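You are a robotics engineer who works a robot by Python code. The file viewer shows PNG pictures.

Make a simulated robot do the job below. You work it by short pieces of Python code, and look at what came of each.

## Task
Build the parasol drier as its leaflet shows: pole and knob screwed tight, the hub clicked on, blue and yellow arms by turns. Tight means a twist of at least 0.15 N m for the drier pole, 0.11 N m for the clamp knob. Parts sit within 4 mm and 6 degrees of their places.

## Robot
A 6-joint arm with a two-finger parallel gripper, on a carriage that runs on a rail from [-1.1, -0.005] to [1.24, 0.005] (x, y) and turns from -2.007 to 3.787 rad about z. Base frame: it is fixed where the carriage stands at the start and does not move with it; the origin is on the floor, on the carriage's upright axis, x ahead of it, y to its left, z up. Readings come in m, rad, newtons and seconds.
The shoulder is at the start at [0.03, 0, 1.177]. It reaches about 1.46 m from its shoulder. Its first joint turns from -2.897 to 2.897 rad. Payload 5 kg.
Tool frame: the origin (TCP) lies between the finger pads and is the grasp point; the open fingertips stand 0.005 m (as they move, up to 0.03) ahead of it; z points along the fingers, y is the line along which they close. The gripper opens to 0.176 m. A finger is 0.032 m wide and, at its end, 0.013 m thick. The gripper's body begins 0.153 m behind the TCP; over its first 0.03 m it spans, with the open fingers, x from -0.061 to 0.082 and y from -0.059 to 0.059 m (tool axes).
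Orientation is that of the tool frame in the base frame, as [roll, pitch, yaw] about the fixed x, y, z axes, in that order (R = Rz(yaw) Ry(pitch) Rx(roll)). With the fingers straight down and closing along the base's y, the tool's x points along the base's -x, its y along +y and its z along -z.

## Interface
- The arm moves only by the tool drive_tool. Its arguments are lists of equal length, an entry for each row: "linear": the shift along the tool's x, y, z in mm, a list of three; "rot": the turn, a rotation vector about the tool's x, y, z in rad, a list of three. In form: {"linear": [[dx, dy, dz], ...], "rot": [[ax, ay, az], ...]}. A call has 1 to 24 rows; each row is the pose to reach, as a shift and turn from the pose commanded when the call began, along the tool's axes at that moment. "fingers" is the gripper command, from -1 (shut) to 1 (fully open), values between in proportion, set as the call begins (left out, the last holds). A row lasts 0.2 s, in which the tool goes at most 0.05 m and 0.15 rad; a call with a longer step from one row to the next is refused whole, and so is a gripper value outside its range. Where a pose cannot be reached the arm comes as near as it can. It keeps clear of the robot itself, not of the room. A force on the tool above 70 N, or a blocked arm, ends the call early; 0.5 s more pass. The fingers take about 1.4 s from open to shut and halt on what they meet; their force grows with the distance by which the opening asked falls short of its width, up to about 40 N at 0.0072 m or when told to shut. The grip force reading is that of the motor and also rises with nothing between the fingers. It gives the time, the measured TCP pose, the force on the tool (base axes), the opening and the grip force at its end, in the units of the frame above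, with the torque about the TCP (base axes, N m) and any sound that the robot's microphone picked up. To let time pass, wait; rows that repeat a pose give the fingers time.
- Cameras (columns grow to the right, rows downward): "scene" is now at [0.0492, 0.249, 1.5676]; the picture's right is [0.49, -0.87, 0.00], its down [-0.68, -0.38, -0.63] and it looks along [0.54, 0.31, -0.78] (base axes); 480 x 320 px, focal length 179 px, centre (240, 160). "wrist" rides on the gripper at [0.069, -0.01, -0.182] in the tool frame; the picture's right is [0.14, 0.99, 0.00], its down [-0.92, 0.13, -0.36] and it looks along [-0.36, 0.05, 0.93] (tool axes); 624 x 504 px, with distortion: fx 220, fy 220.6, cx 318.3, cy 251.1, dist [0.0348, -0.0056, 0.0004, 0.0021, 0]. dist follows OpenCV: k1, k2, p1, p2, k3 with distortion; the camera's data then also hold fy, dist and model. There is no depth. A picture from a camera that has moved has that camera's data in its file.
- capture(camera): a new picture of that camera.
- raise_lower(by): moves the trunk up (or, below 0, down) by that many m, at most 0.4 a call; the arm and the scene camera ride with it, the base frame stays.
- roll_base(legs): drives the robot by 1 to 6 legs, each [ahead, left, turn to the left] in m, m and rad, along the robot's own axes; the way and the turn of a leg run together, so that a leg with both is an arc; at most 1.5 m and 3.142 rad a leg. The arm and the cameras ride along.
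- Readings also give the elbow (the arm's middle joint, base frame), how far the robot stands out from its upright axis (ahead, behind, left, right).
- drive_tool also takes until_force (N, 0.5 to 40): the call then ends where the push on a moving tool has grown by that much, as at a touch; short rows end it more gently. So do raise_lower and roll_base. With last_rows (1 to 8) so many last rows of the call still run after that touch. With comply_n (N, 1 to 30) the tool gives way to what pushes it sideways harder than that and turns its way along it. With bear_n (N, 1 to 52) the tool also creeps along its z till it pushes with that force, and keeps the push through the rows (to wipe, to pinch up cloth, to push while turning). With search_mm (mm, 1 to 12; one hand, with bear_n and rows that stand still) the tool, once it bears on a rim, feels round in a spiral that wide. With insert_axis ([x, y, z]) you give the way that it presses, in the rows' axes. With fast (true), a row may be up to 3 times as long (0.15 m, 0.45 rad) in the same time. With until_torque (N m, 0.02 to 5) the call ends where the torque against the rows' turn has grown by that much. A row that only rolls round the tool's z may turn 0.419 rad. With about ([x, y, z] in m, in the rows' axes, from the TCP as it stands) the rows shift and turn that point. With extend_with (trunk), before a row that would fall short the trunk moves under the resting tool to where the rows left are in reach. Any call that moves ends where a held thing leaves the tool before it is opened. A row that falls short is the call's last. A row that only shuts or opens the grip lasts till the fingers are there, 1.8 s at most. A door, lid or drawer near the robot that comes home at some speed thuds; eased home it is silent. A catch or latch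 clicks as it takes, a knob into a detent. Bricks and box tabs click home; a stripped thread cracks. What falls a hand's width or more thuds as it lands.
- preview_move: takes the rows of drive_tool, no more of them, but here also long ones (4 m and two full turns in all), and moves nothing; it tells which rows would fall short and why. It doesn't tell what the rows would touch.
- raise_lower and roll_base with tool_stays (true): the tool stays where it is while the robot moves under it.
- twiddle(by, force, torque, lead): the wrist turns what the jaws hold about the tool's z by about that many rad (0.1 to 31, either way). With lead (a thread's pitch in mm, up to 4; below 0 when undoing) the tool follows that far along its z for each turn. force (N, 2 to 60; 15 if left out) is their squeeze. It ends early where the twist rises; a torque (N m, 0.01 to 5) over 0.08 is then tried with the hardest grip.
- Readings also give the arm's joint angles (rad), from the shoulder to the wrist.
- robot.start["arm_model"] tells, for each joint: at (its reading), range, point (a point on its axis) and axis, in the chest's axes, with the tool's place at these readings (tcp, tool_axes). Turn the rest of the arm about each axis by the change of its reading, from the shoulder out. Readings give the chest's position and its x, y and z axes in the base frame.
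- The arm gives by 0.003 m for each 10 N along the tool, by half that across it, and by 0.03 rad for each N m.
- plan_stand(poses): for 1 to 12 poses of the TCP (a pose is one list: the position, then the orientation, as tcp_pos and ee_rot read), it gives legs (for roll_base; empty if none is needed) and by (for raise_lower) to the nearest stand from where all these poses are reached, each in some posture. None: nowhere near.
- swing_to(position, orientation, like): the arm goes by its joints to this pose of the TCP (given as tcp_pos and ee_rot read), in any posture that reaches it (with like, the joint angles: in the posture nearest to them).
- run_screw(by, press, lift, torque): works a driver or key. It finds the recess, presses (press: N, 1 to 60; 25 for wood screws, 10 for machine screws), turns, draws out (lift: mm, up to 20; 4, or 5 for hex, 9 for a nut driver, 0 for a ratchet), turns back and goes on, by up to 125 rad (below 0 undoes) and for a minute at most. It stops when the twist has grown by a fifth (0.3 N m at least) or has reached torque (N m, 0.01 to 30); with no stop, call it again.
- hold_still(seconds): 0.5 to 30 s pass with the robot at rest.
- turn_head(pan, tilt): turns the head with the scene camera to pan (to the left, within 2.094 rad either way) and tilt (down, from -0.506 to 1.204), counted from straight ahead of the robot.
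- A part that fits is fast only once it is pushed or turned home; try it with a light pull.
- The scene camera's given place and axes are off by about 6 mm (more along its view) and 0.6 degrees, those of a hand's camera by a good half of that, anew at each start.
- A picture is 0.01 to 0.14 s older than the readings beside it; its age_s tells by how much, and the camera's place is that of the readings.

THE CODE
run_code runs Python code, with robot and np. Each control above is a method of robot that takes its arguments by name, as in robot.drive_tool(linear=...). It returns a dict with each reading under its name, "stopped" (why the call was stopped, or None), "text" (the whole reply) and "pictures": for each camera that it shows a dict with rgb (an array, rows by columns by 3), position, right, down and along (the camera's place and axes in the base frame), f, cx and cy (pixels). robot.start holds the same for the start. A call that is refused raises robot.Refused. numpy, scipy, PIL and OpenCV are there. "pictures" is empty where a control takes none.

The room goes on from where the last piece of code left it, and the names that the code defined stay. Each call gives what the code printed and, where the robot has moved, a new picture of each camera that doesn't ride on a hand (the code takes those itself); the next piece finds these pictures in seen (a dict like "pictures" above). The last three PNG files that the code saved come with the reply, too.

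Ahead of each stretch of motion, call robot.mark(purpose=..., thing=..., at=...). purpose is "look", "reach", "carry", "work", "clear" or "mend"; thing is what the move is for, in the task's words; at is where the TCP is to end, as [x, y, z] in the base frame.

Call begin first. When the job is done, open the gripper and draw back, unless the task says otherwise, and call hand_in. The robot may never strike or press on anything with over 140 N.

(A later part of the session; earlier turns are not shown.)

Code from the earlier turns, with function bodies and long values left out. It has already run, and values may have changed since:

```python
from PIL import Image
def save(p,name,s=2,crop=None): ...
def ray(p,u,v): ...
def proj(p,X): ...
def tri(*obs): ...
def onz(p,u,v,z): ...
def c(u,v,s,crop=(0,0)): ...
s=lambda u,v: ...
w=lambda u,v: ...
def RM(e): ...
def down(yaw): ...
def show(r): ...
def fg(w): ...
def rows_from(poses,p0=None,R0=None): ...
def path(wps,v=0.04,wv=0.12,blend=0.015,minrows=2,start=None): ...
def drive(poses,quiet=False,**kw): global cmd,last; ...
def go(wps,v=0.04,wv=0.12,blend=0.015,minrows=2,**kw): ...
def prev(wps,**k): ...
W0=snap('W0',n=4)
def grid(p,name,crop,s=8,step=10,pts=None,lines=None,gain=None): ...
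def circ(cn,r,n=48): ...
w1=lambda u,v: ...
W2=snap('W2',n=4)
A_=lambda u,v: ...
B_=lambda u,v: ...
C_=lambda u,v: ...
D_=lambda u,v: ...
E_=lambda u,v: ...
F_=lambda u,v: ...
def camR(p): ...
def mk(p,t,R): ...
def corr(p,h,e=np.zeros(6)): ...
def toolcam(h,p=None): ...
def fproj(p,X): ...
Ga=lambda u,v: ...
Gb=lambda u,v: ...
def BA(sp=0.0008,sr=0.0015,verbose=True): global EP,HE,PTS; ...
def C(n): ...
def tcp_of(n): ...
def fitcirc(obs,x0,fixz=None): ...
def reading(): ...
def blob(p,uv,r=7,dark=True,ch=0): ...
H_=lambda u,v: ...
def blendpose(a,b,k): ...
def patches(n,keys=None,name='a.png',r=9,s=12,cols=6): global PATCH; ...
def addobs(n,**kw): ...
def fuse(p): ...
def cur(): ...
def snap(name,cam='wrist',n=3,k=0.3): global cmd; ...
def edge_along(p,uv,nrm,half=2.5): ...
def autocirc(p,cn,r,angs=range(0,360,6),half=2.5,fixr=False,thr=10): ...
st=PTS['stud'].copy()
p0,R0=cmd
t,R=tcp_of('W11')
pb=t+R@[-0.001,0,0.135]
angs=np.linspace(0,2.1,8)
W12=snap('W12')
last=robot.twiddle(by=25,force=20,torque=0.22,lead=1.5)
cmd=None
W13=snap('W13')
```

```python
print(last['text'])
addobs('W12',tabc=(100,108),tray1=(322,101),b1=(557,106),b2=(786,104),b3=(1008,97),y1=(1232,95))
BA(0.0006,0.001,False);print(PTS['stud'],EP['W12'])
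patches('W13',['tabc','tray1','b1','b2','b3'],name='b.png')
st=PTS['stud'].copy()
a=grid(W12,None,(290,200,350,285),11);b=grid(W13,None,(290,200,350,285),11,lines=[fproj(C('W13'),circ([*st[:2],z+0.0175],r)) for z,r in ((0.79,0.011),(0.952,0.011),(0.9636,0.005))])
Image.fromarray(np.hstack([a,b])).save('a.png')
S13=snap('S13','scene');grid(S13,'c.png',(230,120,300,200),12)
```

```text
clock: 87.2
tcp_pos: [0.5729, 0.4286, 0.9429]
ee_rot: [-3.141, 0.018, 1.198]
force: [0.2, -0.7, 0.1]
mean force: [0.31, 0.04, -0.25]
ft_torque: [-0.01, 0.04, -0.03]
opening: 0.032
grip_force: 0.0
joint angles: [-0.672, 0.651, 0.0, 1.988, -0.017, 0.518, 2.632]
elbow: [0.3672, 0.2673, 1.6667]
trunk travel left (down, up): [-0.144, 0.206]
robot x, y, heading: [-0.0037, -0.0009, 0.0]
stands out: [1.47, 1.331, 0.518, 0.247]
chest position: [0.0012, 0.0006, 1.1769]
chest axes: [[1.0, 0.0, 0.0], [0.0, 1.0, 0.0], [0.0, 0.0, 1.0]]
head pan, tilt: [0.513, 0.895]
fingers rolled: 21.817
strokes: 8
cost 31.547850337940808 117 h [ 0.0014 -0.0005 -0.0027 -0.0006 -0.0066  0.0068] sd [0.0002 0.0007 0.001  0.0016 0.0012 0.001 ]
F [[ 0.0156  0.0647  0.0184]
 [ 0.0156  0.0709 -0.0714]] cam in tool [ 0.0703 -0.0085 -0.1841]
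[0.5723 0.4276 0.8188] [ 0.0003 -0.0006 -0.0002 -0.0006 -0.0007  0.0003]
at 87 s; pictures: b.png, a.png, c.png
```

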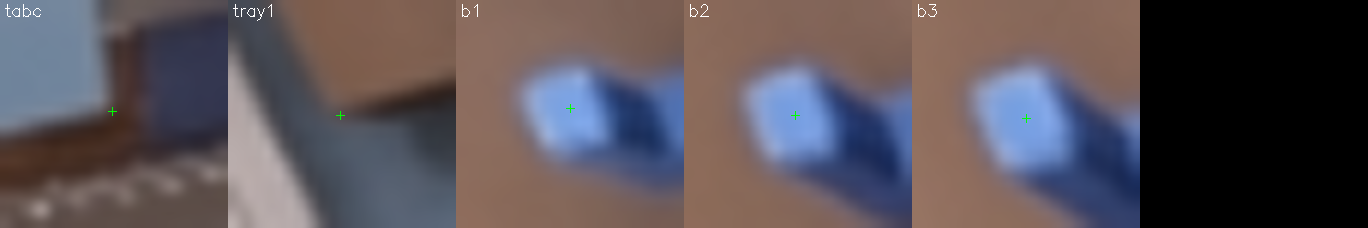

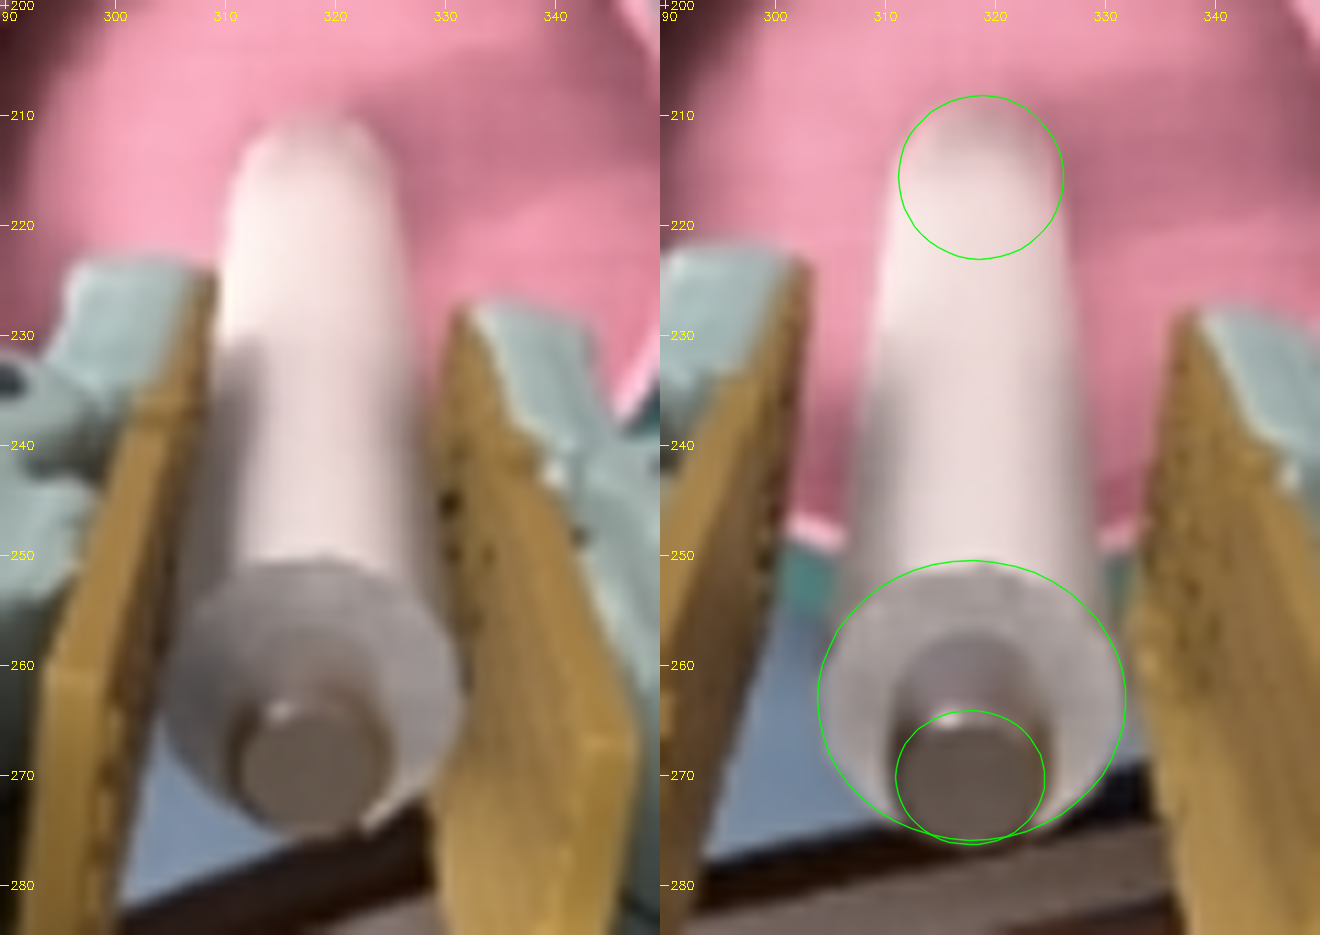

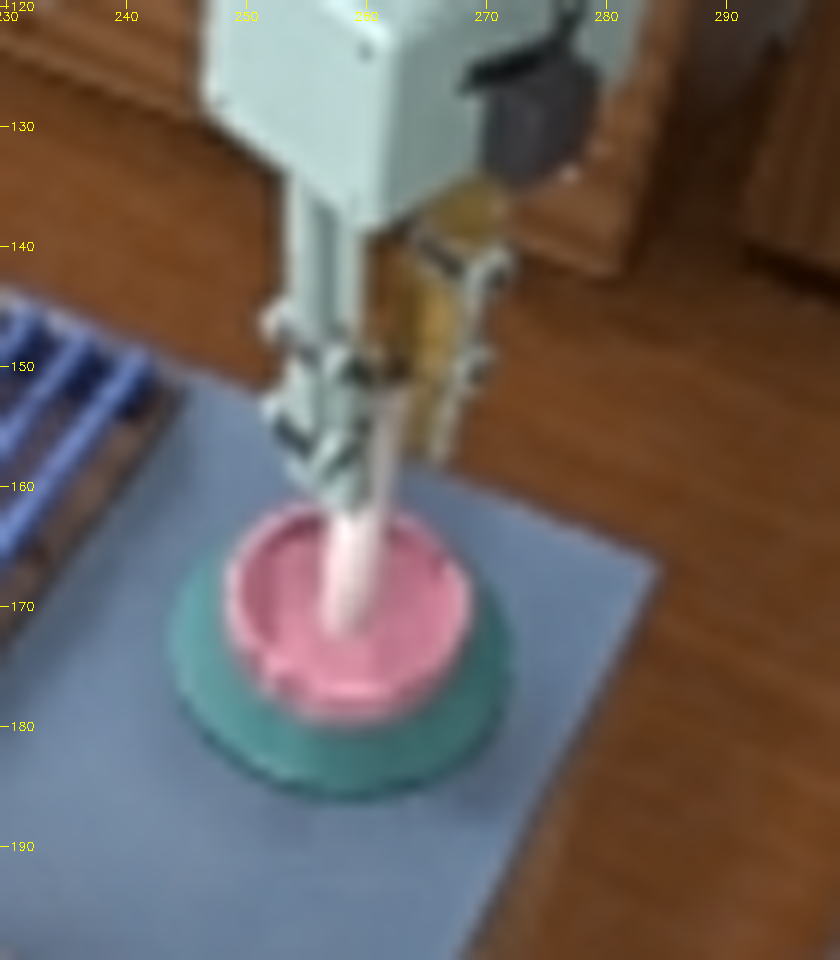

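```python
addobs('W13',tabc=(113,109),tray1=(338,113),b1=(567,108),b2=(791,114),b3=(1023,117))
last=robot.twiddle(by=12,force=20,torque=0.22,lead=1.25);cmd=None;show(last)
W14=snap('W14');save(W14,'a.png',2)
```

```text
{'clock': 101.4, 'tcp_pos': [0.5732, 0.4286, 0.9428], 'ee_rot': [-3.133, -0.004, 2.862], 'force': [0.3, -0.2, -0.2], 'ft_torque': [0.0, 0.0, -0.01], 'opening': 0.032, 'grip_force': 0.0, 'joint angles': [-0.668, 0.649, 0.0, 1.99, -0.003, 0.511, 0.951], 'stopped': 'the twist at the wrist rose to the torque asked for'}
  >> mean force: [0.01, 0.28, -0.04]
  >> fingers rolled: 1.361
  >> strokes: 3
  >> stopped: the twist at the wrist rose to the torque asked for
W14 tcp [0.5728 0.4288 0.9429] z axis [-0.0064 -0.0073] yaw 2.8625
at 101 s; pictures: scene, a.png
```

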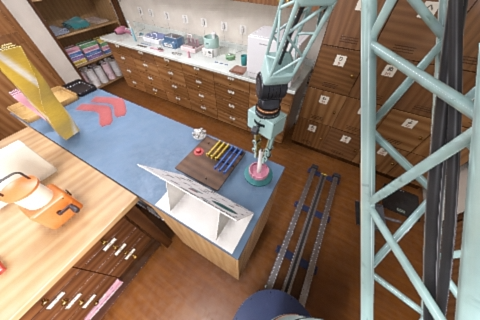

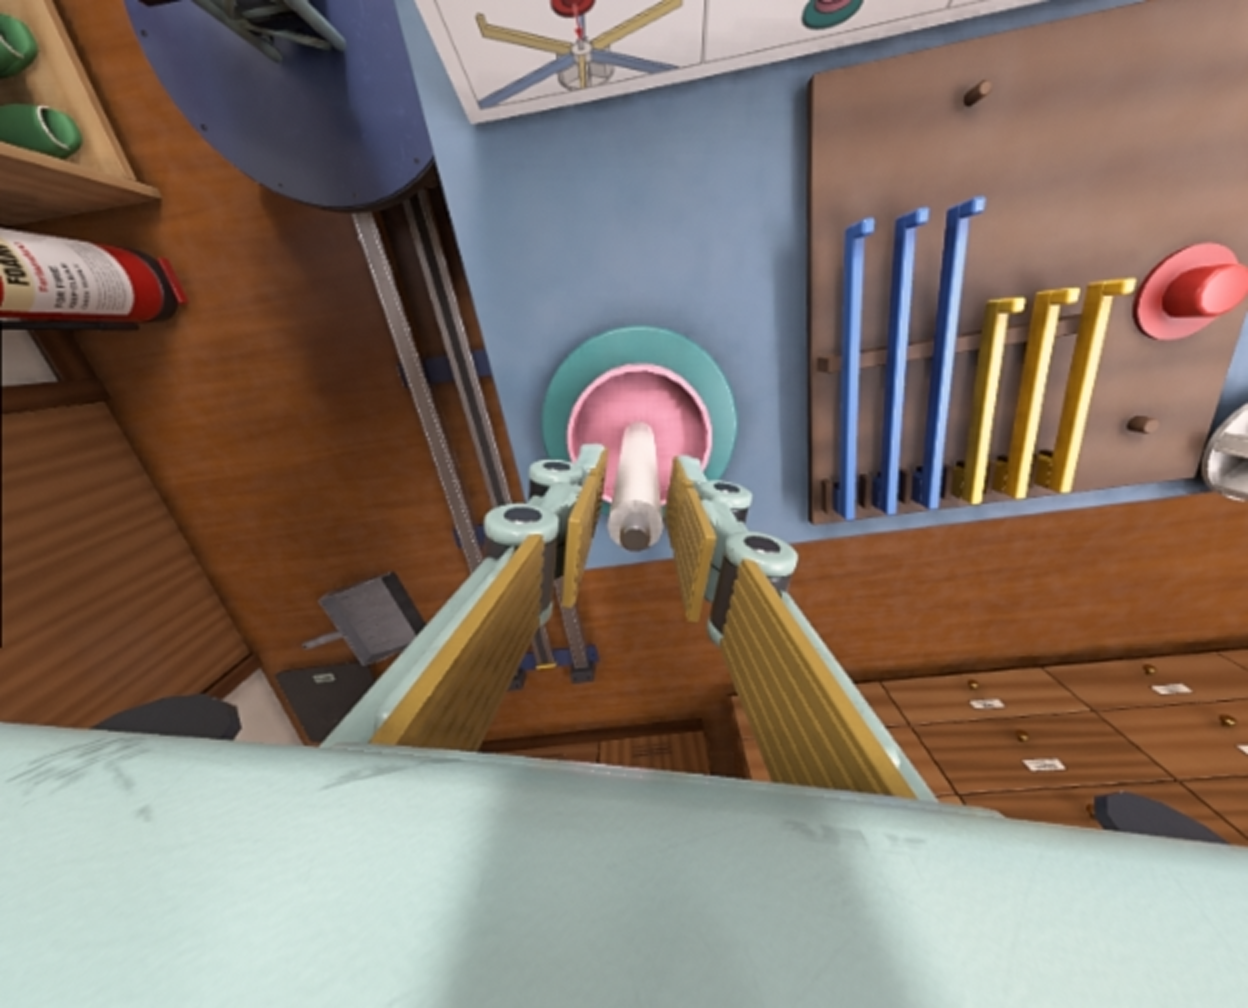

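```python
BA(0.0006,0.001,False)
a=grid(W0,None,(525,145,595,210),10);b=grid(W2,None,(323,322,393,387),10)
Image.fromarray(np.hstack([a,b])).save('a.png')
save(W14,'b.png',10,(230,0,360,65))
grid(W14,'c.png',(395,200,555,275),9)
```

```text
cost 31.95701744369788 127 h [ 0.0014 -0.0006 -0.0026 -0.0009 -0.0066  0.0068] sd [0.0002 0.0006 0.001  0.0015 0.0011 0.001 ]
F [[ 0.0157  0.0647  0.0185]
 [ 0.0156  0.071  -0.0712]] cam in tool [ 0.0704 -0.0085 -0.1841]
at 101 s; pictures: a.png, b.png, c.png
```

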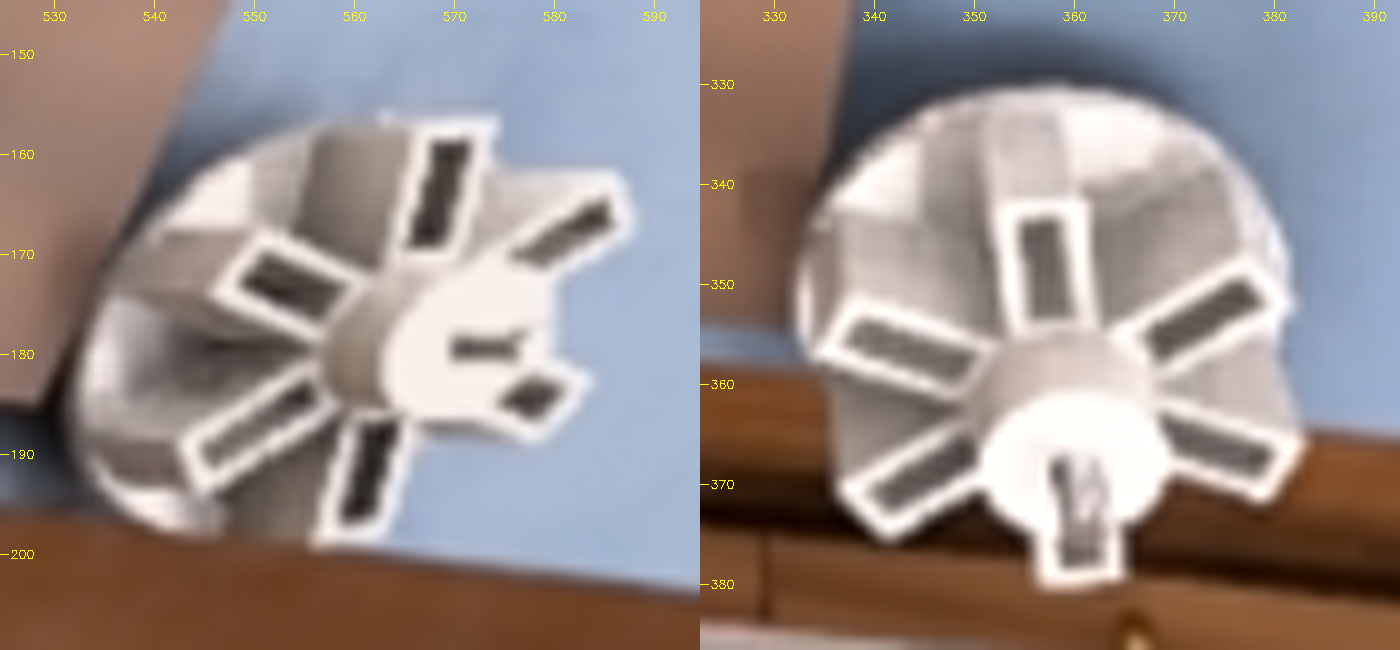

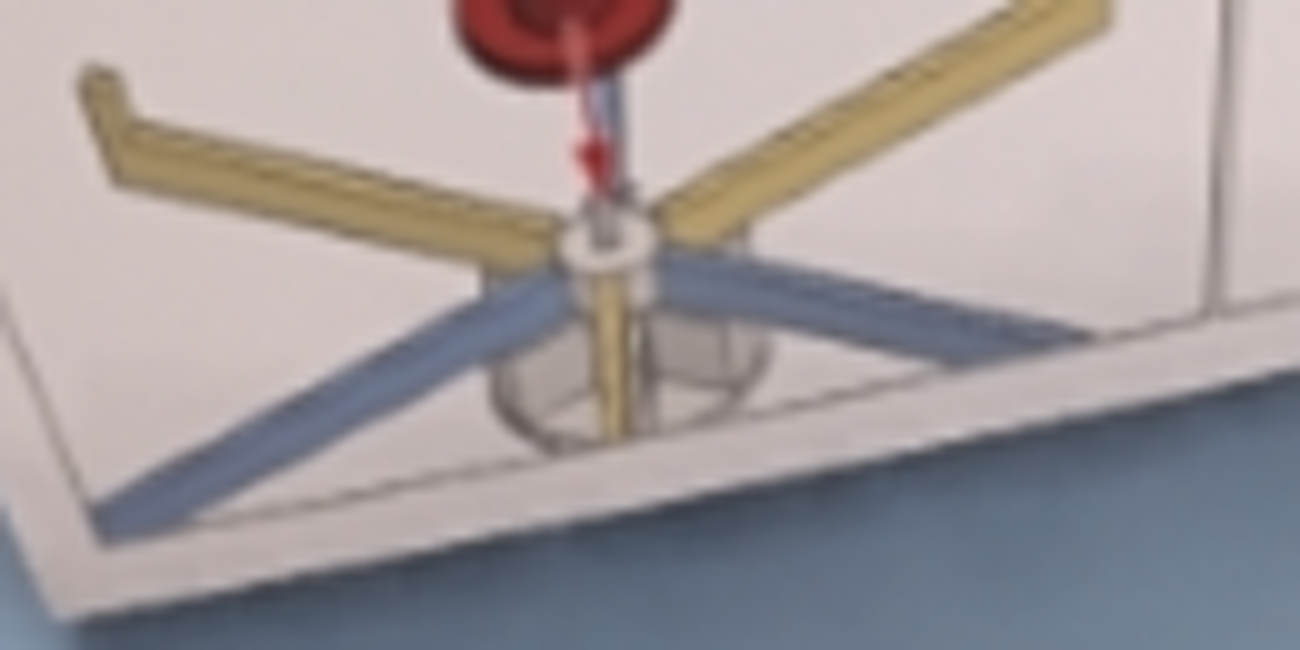

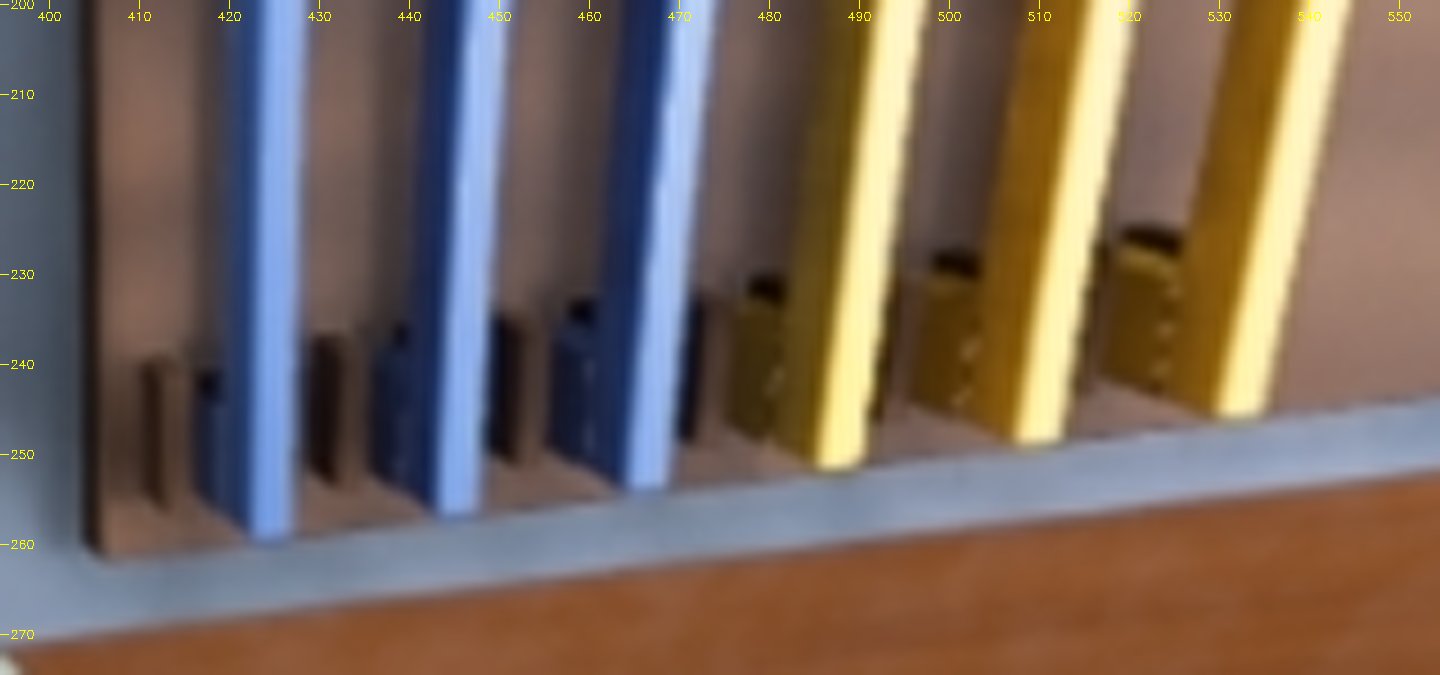

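```python
Ha=lambda u,v:(C('W0'),*c(u,v,10,(525,145)));Hb=lambda u,v:(C('W2'),*c(u-700,v,10,(323,322)))
pr={'s0':((442,195),(1046,268)),'s1':((290,285),(912,347)),'s2':((258,425),(927,470)),'s0o':((453,118),(1042,199)),'s3o':((352,546),(1081,586)),'s1o':((235,262),(833,328)),'s4o':((563,410),(1285,470)),'s2o':((190,470),(862,514)),'s5o':((625,195),(1273,282)),'post':((470,345),(1076,462))}
Hh={}
for k,(a,b) in pr.items():
    Hh[k],e=tri(Ha(*a),Hb(*b));print(k,Hh[k],e)
for a,b in (('s0o','s3o'),('s1o','s4o'),('s2o','s5o')):
    d=Hh[b]-Hh[a];print((Hh[a]+Hh[b])/2,np.linalg.norm(d),np.degrees(np.arctan2(d[1],d[0])))
```

```text
s0 [0.6247 0.8687 0.8175] [array([-0.2, -0.1]), array([0.2, 0.2])]
s1 [0.6435 0.8505 0.8169] [array([0., 0.]), array([-0., -0.])]
s2 [0.6691 0.8575 0.8168] [array([-0.2, -0.1]), array([0.1, 0.2])]
s0o [0.6117 0.8653 0.8165] [array([0.2, 0.1]), array([-0.2, -0.2])]
s3o [0.6894 0.8867 0.8179] [array([-0.3, -0.1]), array([0.2, 0.3])]
s1o [0.6407 0.8373 0.8176] [array([0., 0.]), array([-0., -0.])]
s4o [0.6596 0.9141 0.8173] [array([0.1, 0. ]), array([-0.1, -0.1])]
s2o [0.679  0.8482 0.8176] [array([-0.1, -0.1]), array([0.1, 0.2])]
s5o [0.6211 0.903  0.8179] [array([0.3, 0.1]), array([-0.3, -0.3])]
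post [0.6507 0.8765 0.8291] [array([-0.3, -0.1]), array([0.2, 0.3])]
[0.6505 0.876  0.8172] 0.0806641191567578 15.396957476120509
[0.6502 0.8757 0.8174] 0.0790489811004008 76.17068396799039
[0.65   0.8756 0.8178] 0.07976772057383155 136.57915435038632
at 101 s; pictures: none, as the robot has not moved
```

```python
p0,R0=cmd;Rh=down(np.radians(166))
robot.mark(purpose='reach',thing='hub',at=[0.6503,0.8758,0.824])
go([(p0+[0,0,0.10],down(2.87)),([0.6503,0.8758,0.94],Rh),([0.6503,0.8758,0.875],Rh)],v=0.045,fingers=fg(0.108))
W15=snap('W15');grid(W15,'a.png',(260,175,380,295),10,lines=[fproj(C('W15'),circ([0.6503,0.8758,0.8174],0.04))])
patches('W15',name='b.png')
```

```text
{'clock': 105.1, 'tcp_pos': [0.6503, 0.8751, 0.8757], 'ee_rot': [-3.138, -0.002, 2.896], 'force': [-0.2, 1.1, 0.3], 'ft_torque': [-0.02, -0.05, 0.01], 'opening': 0.1081, 'grip_force': 0.1, 'joint angles': [-0.953, 1.22, 0.0, 0.768, 0.002, 1.157, 1.199], 'stopped': None}
  >> joints allow a turn about the tool's z of: [1.745, -4.189]
W15 tcp [0.65   0.8751 0.8759] z axis [-0.0031 -0.0033] yaw 2.8955 ('err', array([-0.0003, -0.0007,  0.0009]), array([-0.0033,  0.0031, -0.0018]))
at 105 s; pictures: scene, a.png, b.png
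```

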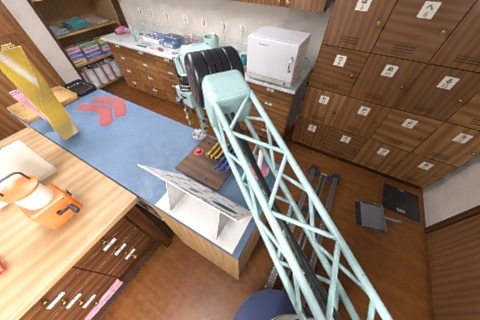

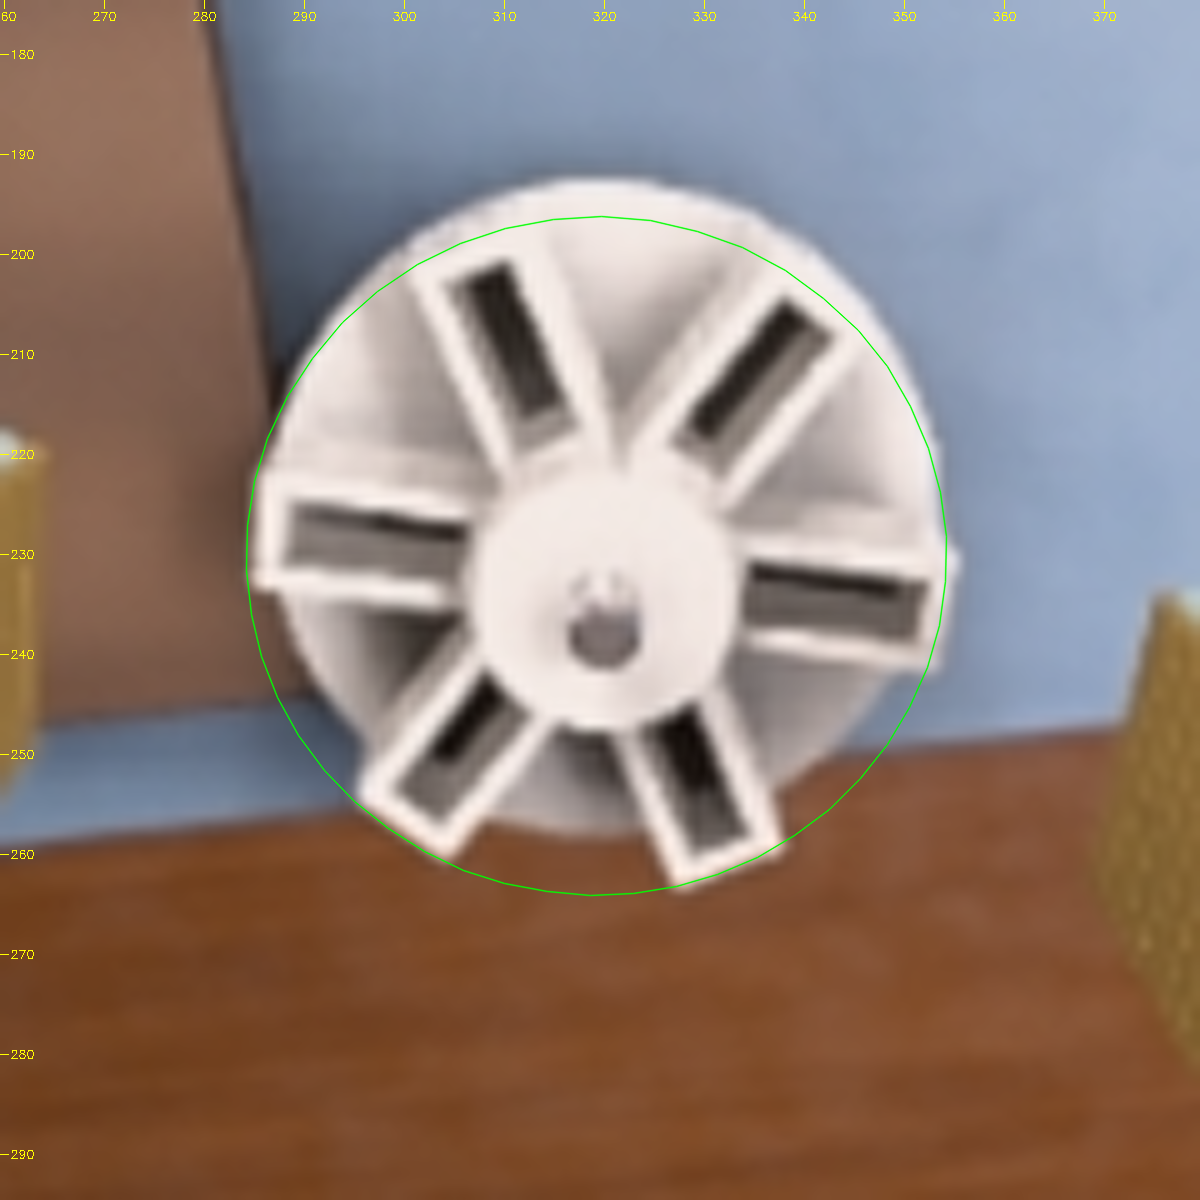

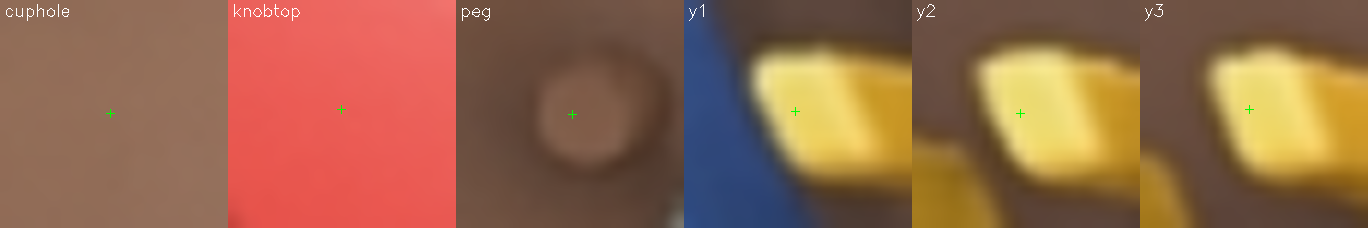

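```python
I_=lambda u,v:c(u,v,10,(260,175))
cor=[(441,286),(509,257),(582,426),(513,457),(786,296),(838,335),(720,483),(667,443),(931,579),(921,645),(752,836),(692,864),(436,827),(392,793),(282,565),(288,496)]
Q=np.array([onz(C('W15'),*I_(*q),0.8174)[:2] for q in cor])
oc=Q[[0,1,4,5,8,9,10,11,12,13,14,15]];hc=oc.mean(0);print(hc)
for i in range(0,16,2):
    m=(Q[i]+Q[i+1])/2-hc;print(np.linalg.norm(m).round(4),np.degrees(np.arctan2(m[1],m[0])).round(1),np.linalg.norm(Q[i]-Q[i+1]).round(4))
print('stud',tri((C('W15'),*I_(604,638)),Ha(518,347),Hb(1083,550)))
save(W15,'b.png',4,(0,0,320,300))
hy=np.radians(165.6);Rh=down(hy)
go([([hc[0],hc[1],0.823],Rh)],v=0.02,quiet=True)
drive([cmd]*2,fingers=fg(0.07))
W16=snap('W16');grid(W16,'a.png',(250,180,390,320),8,lines=[fproj(C('W16'),circ([*hc,0.8174],0.04))])
```

```text
[0.6502 0.877 ]
0.0368 -163.8 0.0081
0.0166 -163.5 0.0085
0.0369 135.7 0.0072
0.0162 135.8 0.0076
0.0371 76.3 0.0079
0.0371 15.7 0.008
0.037 -44.5 0.0067
0.0368 -104.4 0.0081
stud (array([0.6513, 0.8755, 0.8409]), [array([-1.1,  1.1]), array([1. , 0.3]), array([ 0.2, -1.4])])
{'clock': 107.4, 'tcp_pos': [0.6499, 0.8763, 0.8224], 'ee_rot': [-3.14, -0.002, 2.896], 'force': [0.3, 0.1, 0.8], 'ft_torque': [0.0, 0.0, 0.02], 'opening': 0.0811, 'grip_force': 39.2, 'joint angles': [-0.955, 1.269, 0.0, 0.77, 0.002, 1.107, 1.199], 'stopped': None}
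  >> mean force: [-0.06, 0.11, 0.12]
  >> joints allow a turn about the tool's z of: [1.745, -4.189]
W16 tcp [0.6499 0.8763 0.8228] z axis [-0.0037 -0.0013] yaw 2.8961 ('err', array([-0.0003, -0.0007, -0.0002]), array([-0.0013,  0.0037,  0.0058]))
at 107 s; pictures: scene, b.png, a.png
```

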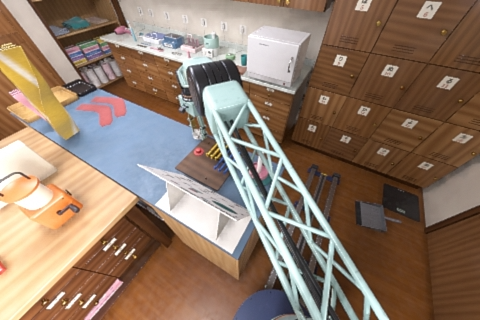

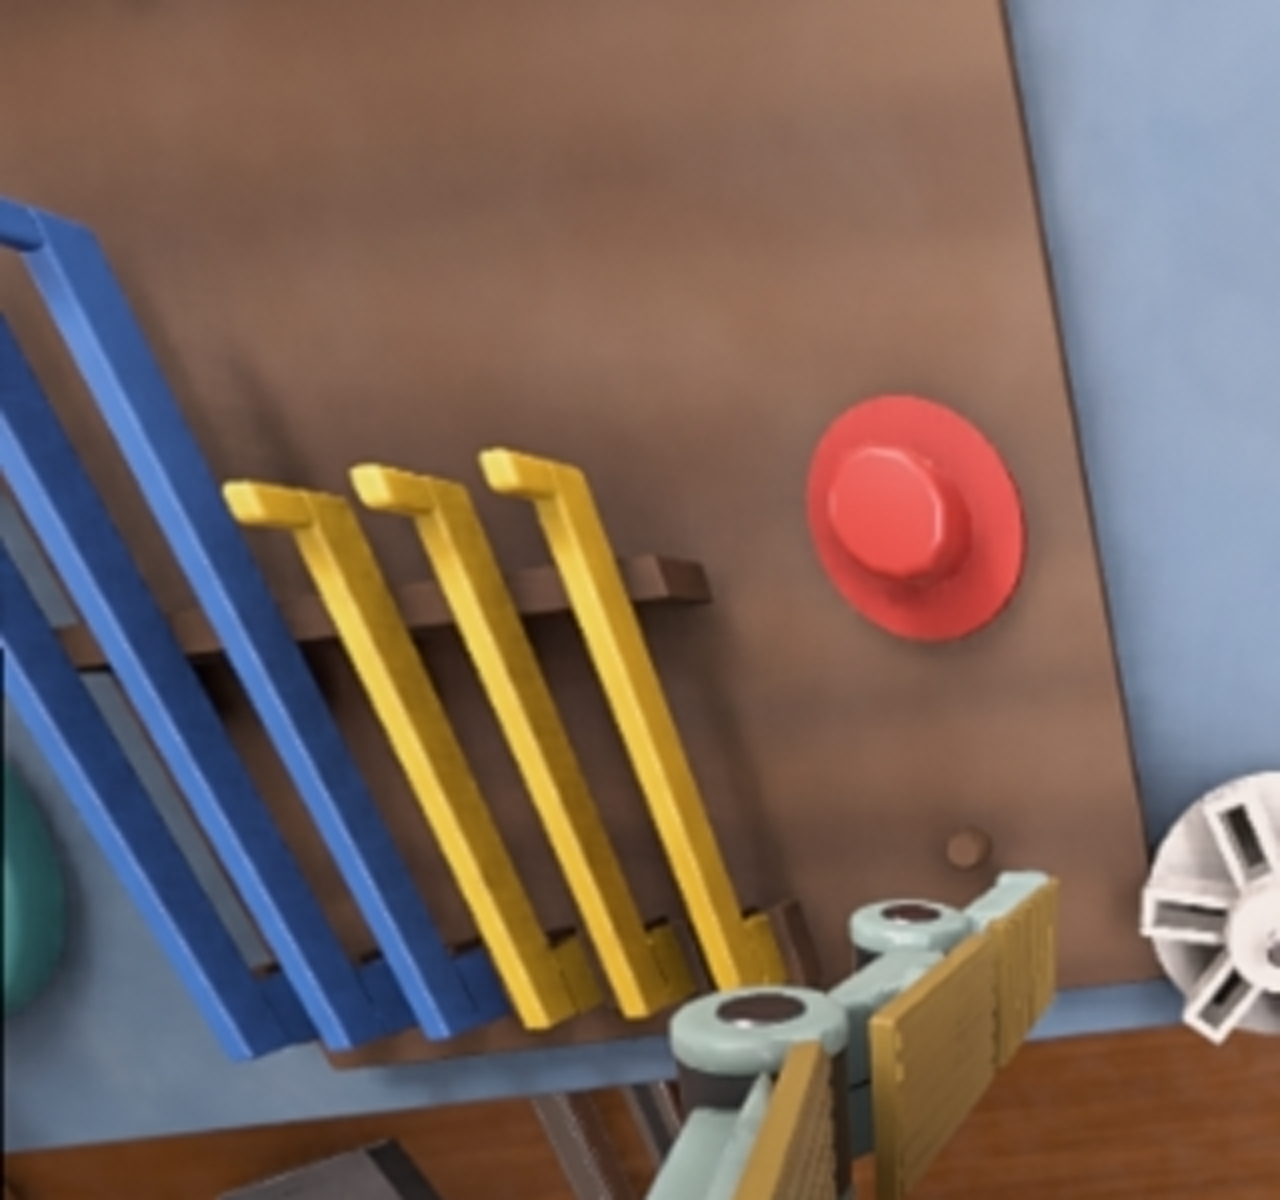

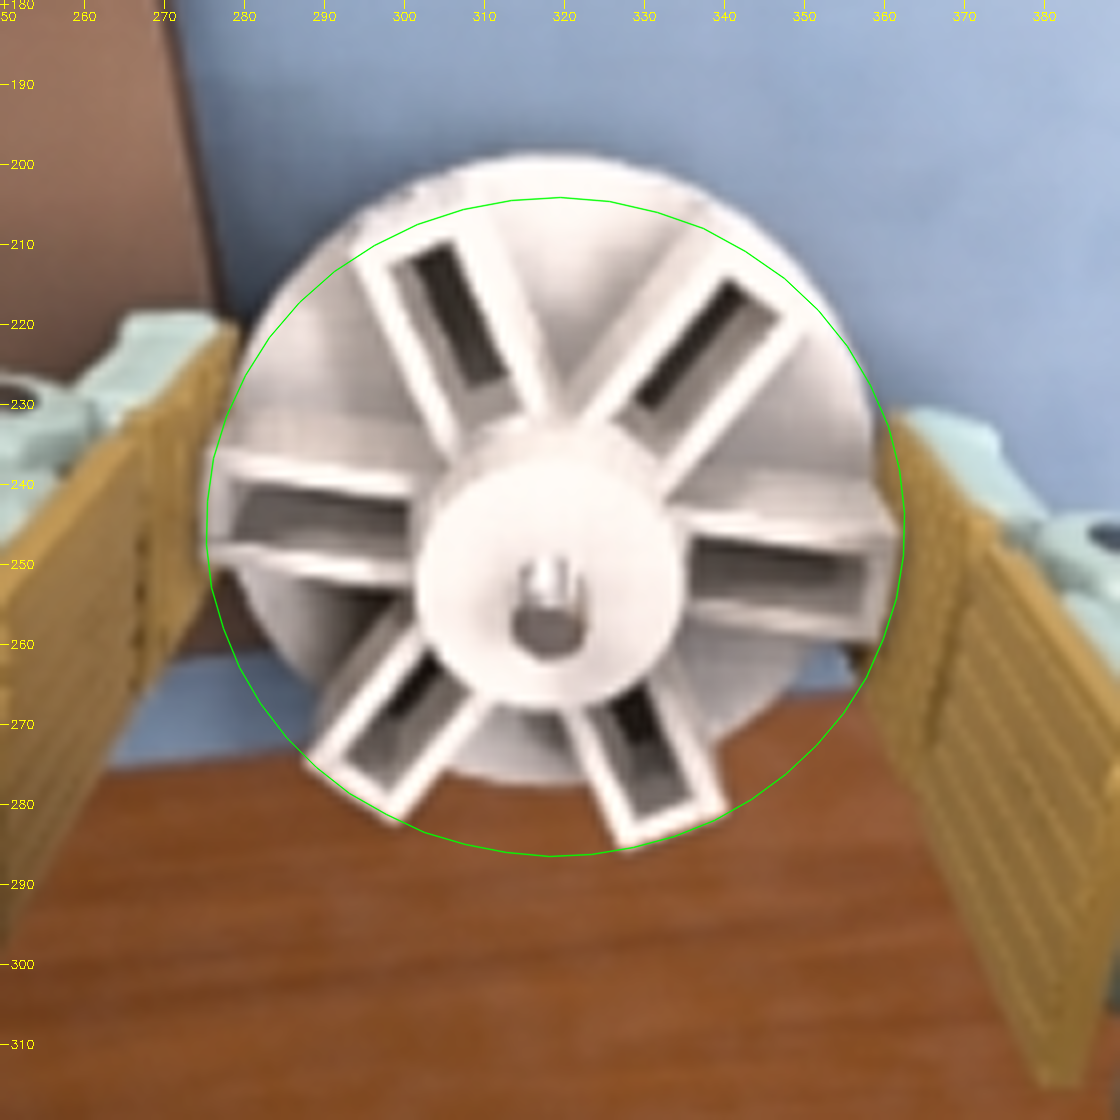

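```python
for n in ('W13','W14'): print(n,autocirc(C(n),[0.5723,0.4276,0.9695],0.011,half=1.5)[:2],autocirc(C(n),[0.5723,0.4276,0.79],0.074,np.degrees(np.arctan2(*tcp_of(n)[1][1::-1,0]))+np.arange(-105,106,5))[:2])
x=autocirc(C('W16'),[*hc,0.829],0.0145,np.arange(-100,100,6),half=1.5);print(x[:2]);t,R=tcp_of('W16');print(R.T@(np.r_[x[0][:2],0.78]-t))
p0,R0=cmd;Rp=down(np.radians(158));ax=np.array([0.5724,0.4277])
robot.mark(purpose='carry',thing='hub',at=[*ax,1.0125])
go([(p0+[0,0,0.10],R0),([0.59,0.55,1.06],Rp),([*ax,1.06],Rp),([ax[0]-0.0003,ax[1],1.031],Rp)],v=0.045,blend=0.012)
W17=snap('W17');save(W17,'a.png',2);patches('W17',['tabc','tray1','tray2','b1','b2','b3','y1','y2','y3','peg'],name='b.png')
print(autocirc(C('W17'),[0.5723,0.4276,0.79],0.074,158+np.arange(-85,86,5))[:2])
```

```text
W13 (array([0.5724, 0.4273, 0.0109]), 0.00015) (array([0.5716, 0.428 , 0.074 ]), 0.00013)
W14 (array([0.573 , 0.4284, 0.0108]), 0.00014) (array([0.5728, 0.4284, 0.0745]), 0.00015)
(array([0.6501, 0.8764, 0.0148]), 0.00014)
[-0.0002  0.0002  0.0428]
{'clock': 110.9, 'tcp_pos': [0.5717, 0.4282, 1.0303], 'ee_rot': [-3.14, 0.004, 2.754], 'force': [0.4, 0.8, -0.5], 'ft_torque': [-0.03, 0.05, -0.02], 'opening': 0.0811, 'grip_force': 39.4, 'joint angles': [-0.67, 0.536, 0.0, 1.958, -0.007, 0.648, 1.063], 'stopped': None}
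  >> joints allow a turn about the tool's z of: [1.92, -4.014]
W17 tcp [0.5711 0.4281 1.0313] z axis [ 0.0023 -0.0038] yaw 2.7544 ('err', array([-0.001 ,  0.0004,  0.0003]), array([-0.0037, -0.0023, -0.0033]))
(array([0.5727, 0.4286, 0.0748]), 0.00015)
at 111 s; pictures: scene, a.png, b.png
```

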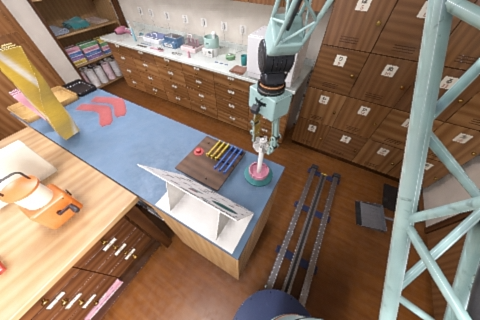

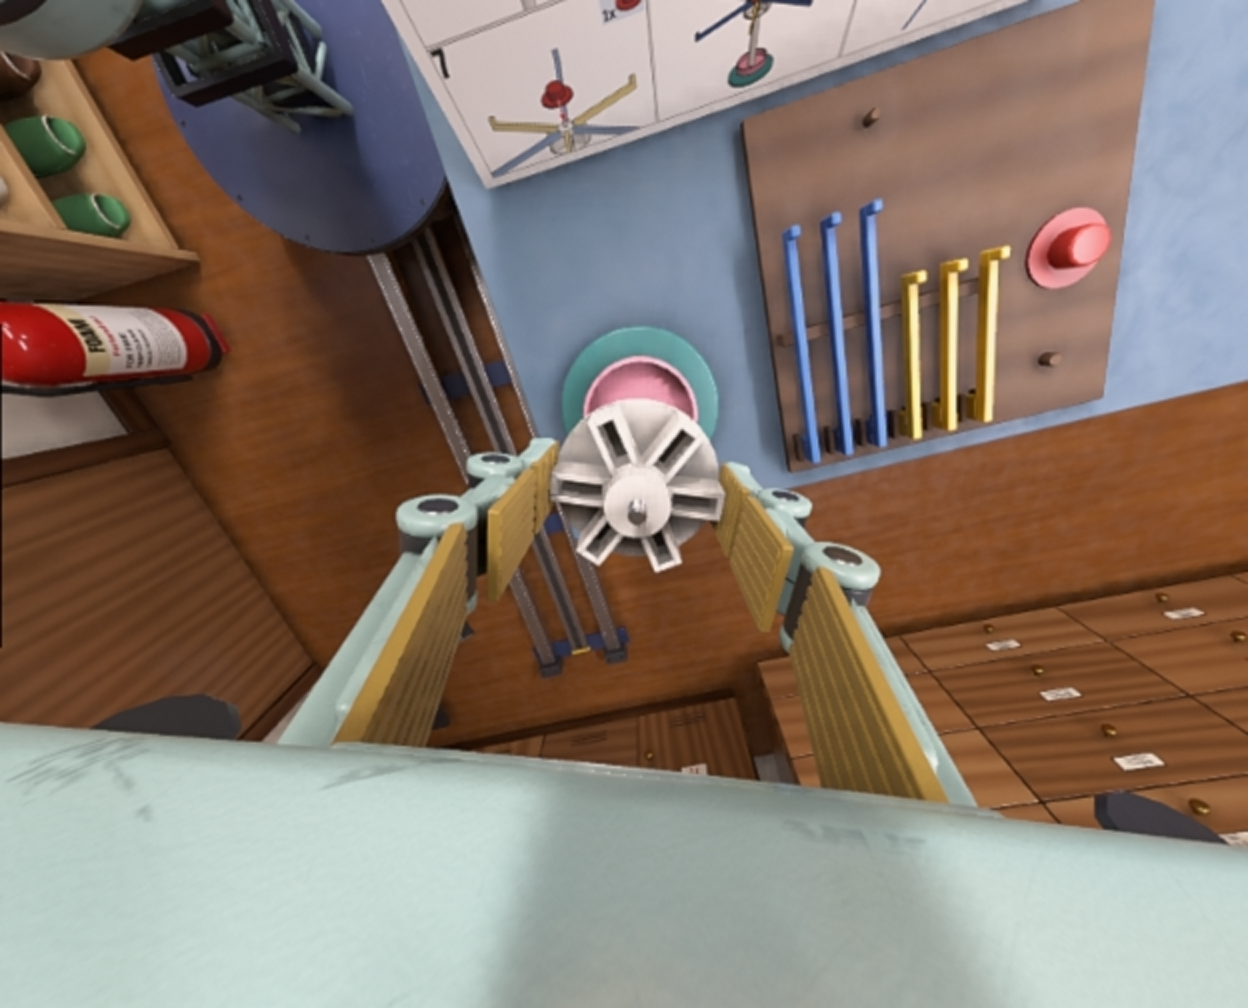

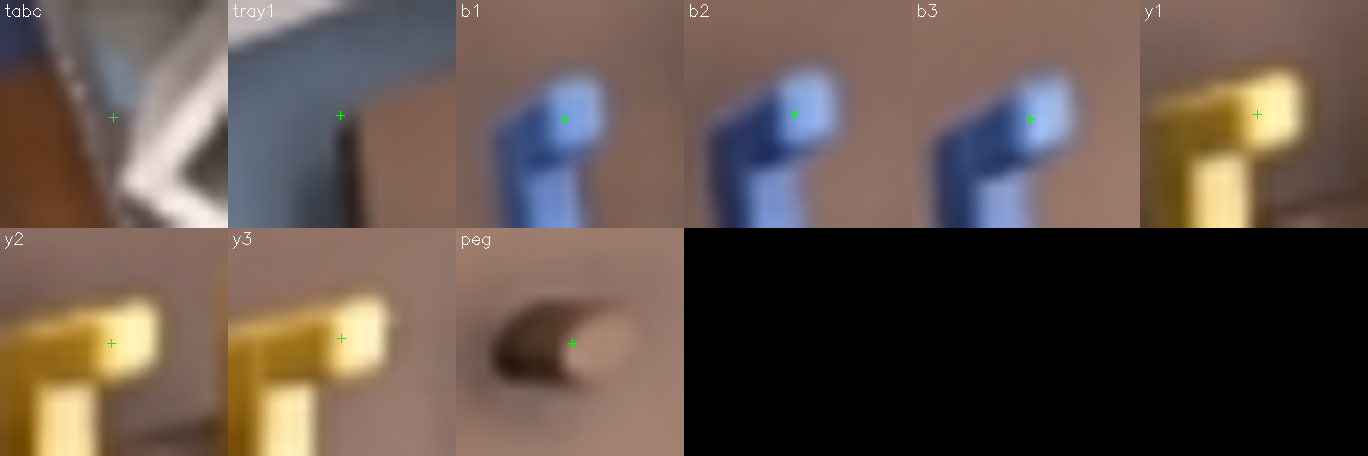

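```python
addobs('W17',tray1=(355,109),b1=(580,108),b2=(812,104),b3=(1047,109),y1=(1277,108),y2=(133,335),y3=(364,332),peg=(599,341))
BA(0.0006,0.001,False);t,R=tcp_of('W17');hb=t+R@[-0.0002,0.0001,0.043];print(EP['W17'],hb)
d=np.r_[ax-hb[:2],0];print(d)
if np.linalg.norm(d)<0.003:
    p0,R0=cmd
    drive([(p0+d-[0,0,z],R0) for z in np.arange(1,12)*0.002],until_force=5)
    W18=snap('W18')
```

```text
cost 37.06765197972503 143 h [ 0.0015 -0.0007 -0.0025 -0.0015 -0.007   0.0067] sd [0.0002 0.0006 0.001  0.0014 0.0011 0.0009]
F [[ 0.0157  0.0647  0.0186]
 [ 0.0156  0.071  -0.071 ]] cam in tool [ 0.0705 -0.0085 -0.1839]
[ 0.0002 -0.0008 -0.0006 -0.0017  0.0002 -0.0001] [0.5715 0.4268 0.9877]
[0.0009 0.0009 0.    ]
{'clock': 113.6, 'tcp_pos': [0.5717, 0.4276, 1.0128], 'ee_rot': [3.136, 0.003, 2.755], 'force': [0.7, -0.4, 0.6], 'ft_torque': [0.04, -0.01, -0.01], 'opening': 0.0811, 'grip_force': 39.0, 'joint angles': [-0.668, 0.557, 0.0, 1.972, -0.002, 0.607, 1.056], 'stopped': "stopped in row 11: the force on the tool changed by as much as was asked; the commanded pose now lies on the row's line, as far along as the tool got"}
  >> joints allow a turn about the tool's z of: [1.92, -4.014]
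  >> heard: snap
  >> stopped in row 11: the force on the tool changed by as much as was asked; the commanded pose now lies on the row's line, as far along as the tool got
W18 tcp [0.5718 0.4275 1.0131] z axis [0.0059 0.0036] yaw 2.7546
at 114 s; pictures: scene
```

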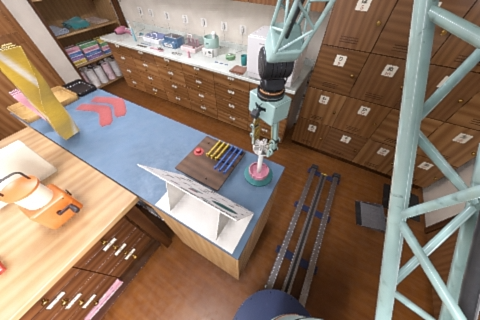

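```python
robot.mark(purpose='work',thing='hub',at=[*ax,1.0125])
p0,R0=cmd
drive([(p0-[0,0,z],R0) for z in (0.002,0.004,0.004,0.004)])
drive([(p0-[0,0,z],R0) for z in (0.001,-0.0015,-0.0015,-0.0015)])
W19=snap('W19')
```

```text
{'clock': 114.5, 'tcp_pos': [0.5716, 0.4277, 1.0127], 'ee_rot': [3.138, 0.005, 2.755], 'force': [1.9, -4.6, 11.5], 'ft_torque': [-0.03, -0.01, -0.01], 'opening': 0.0811, 'grip_force': 38.8, 'joint angles': [-0.668, 0.557, 0.0, 1.97, -0.003, 0.607, 1.059], 'stopped': None}
  >> mean force: [1.74, -4.4, 11.03]
  >> joints allow a turn about the tool's z of: [1.92, -4.014]
{'clock': 115.4, 'tcp_pos': [0.5716, 0.4277, 1.0128], 'ee_rot': [3.136, 0.005, 2.755], 'force': [3.5, -2.9, -2.1], 'ft_torque': [0.04, -0.08, -0.01], 'opening': 0.0811, 'grip_force': 39.3, 'joint angles': [-0.668, 0.557, 0.0, 1.972, -0.005, 0.607, 1.059], 'stopped': None}
  >> mean force: [2.78, -3.63, -2.88]
  >> joints allow a turn about the tool's z of: [1.92, -4.014]
W19 tcp [0.5717 0.4276 1.0131] z axis [0.0074 0.0028] yaw 2.7546 ('err', array([-0.0001,  0.0002, -0.0015]), array([-0.0009, -0.0016, -0.    ]))
at 115 s; pictures: scene
```

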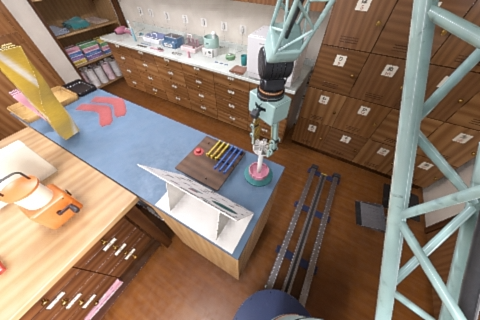

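```python
addobs('W15',peg=(584,117),y1=(806,116),y2=(1031,119),y3=(1259,116))
patches('W14',['tray1','b1','b2','b3','y1','y2','y3','peg'],name='c.png')
grid(W15,'a.png',(40,210,215,280),8)
grid(W13,'b.png',(300,0,380,110),9)
```

```text
at 115 s; pictures: c.png, a.png, b.png
```

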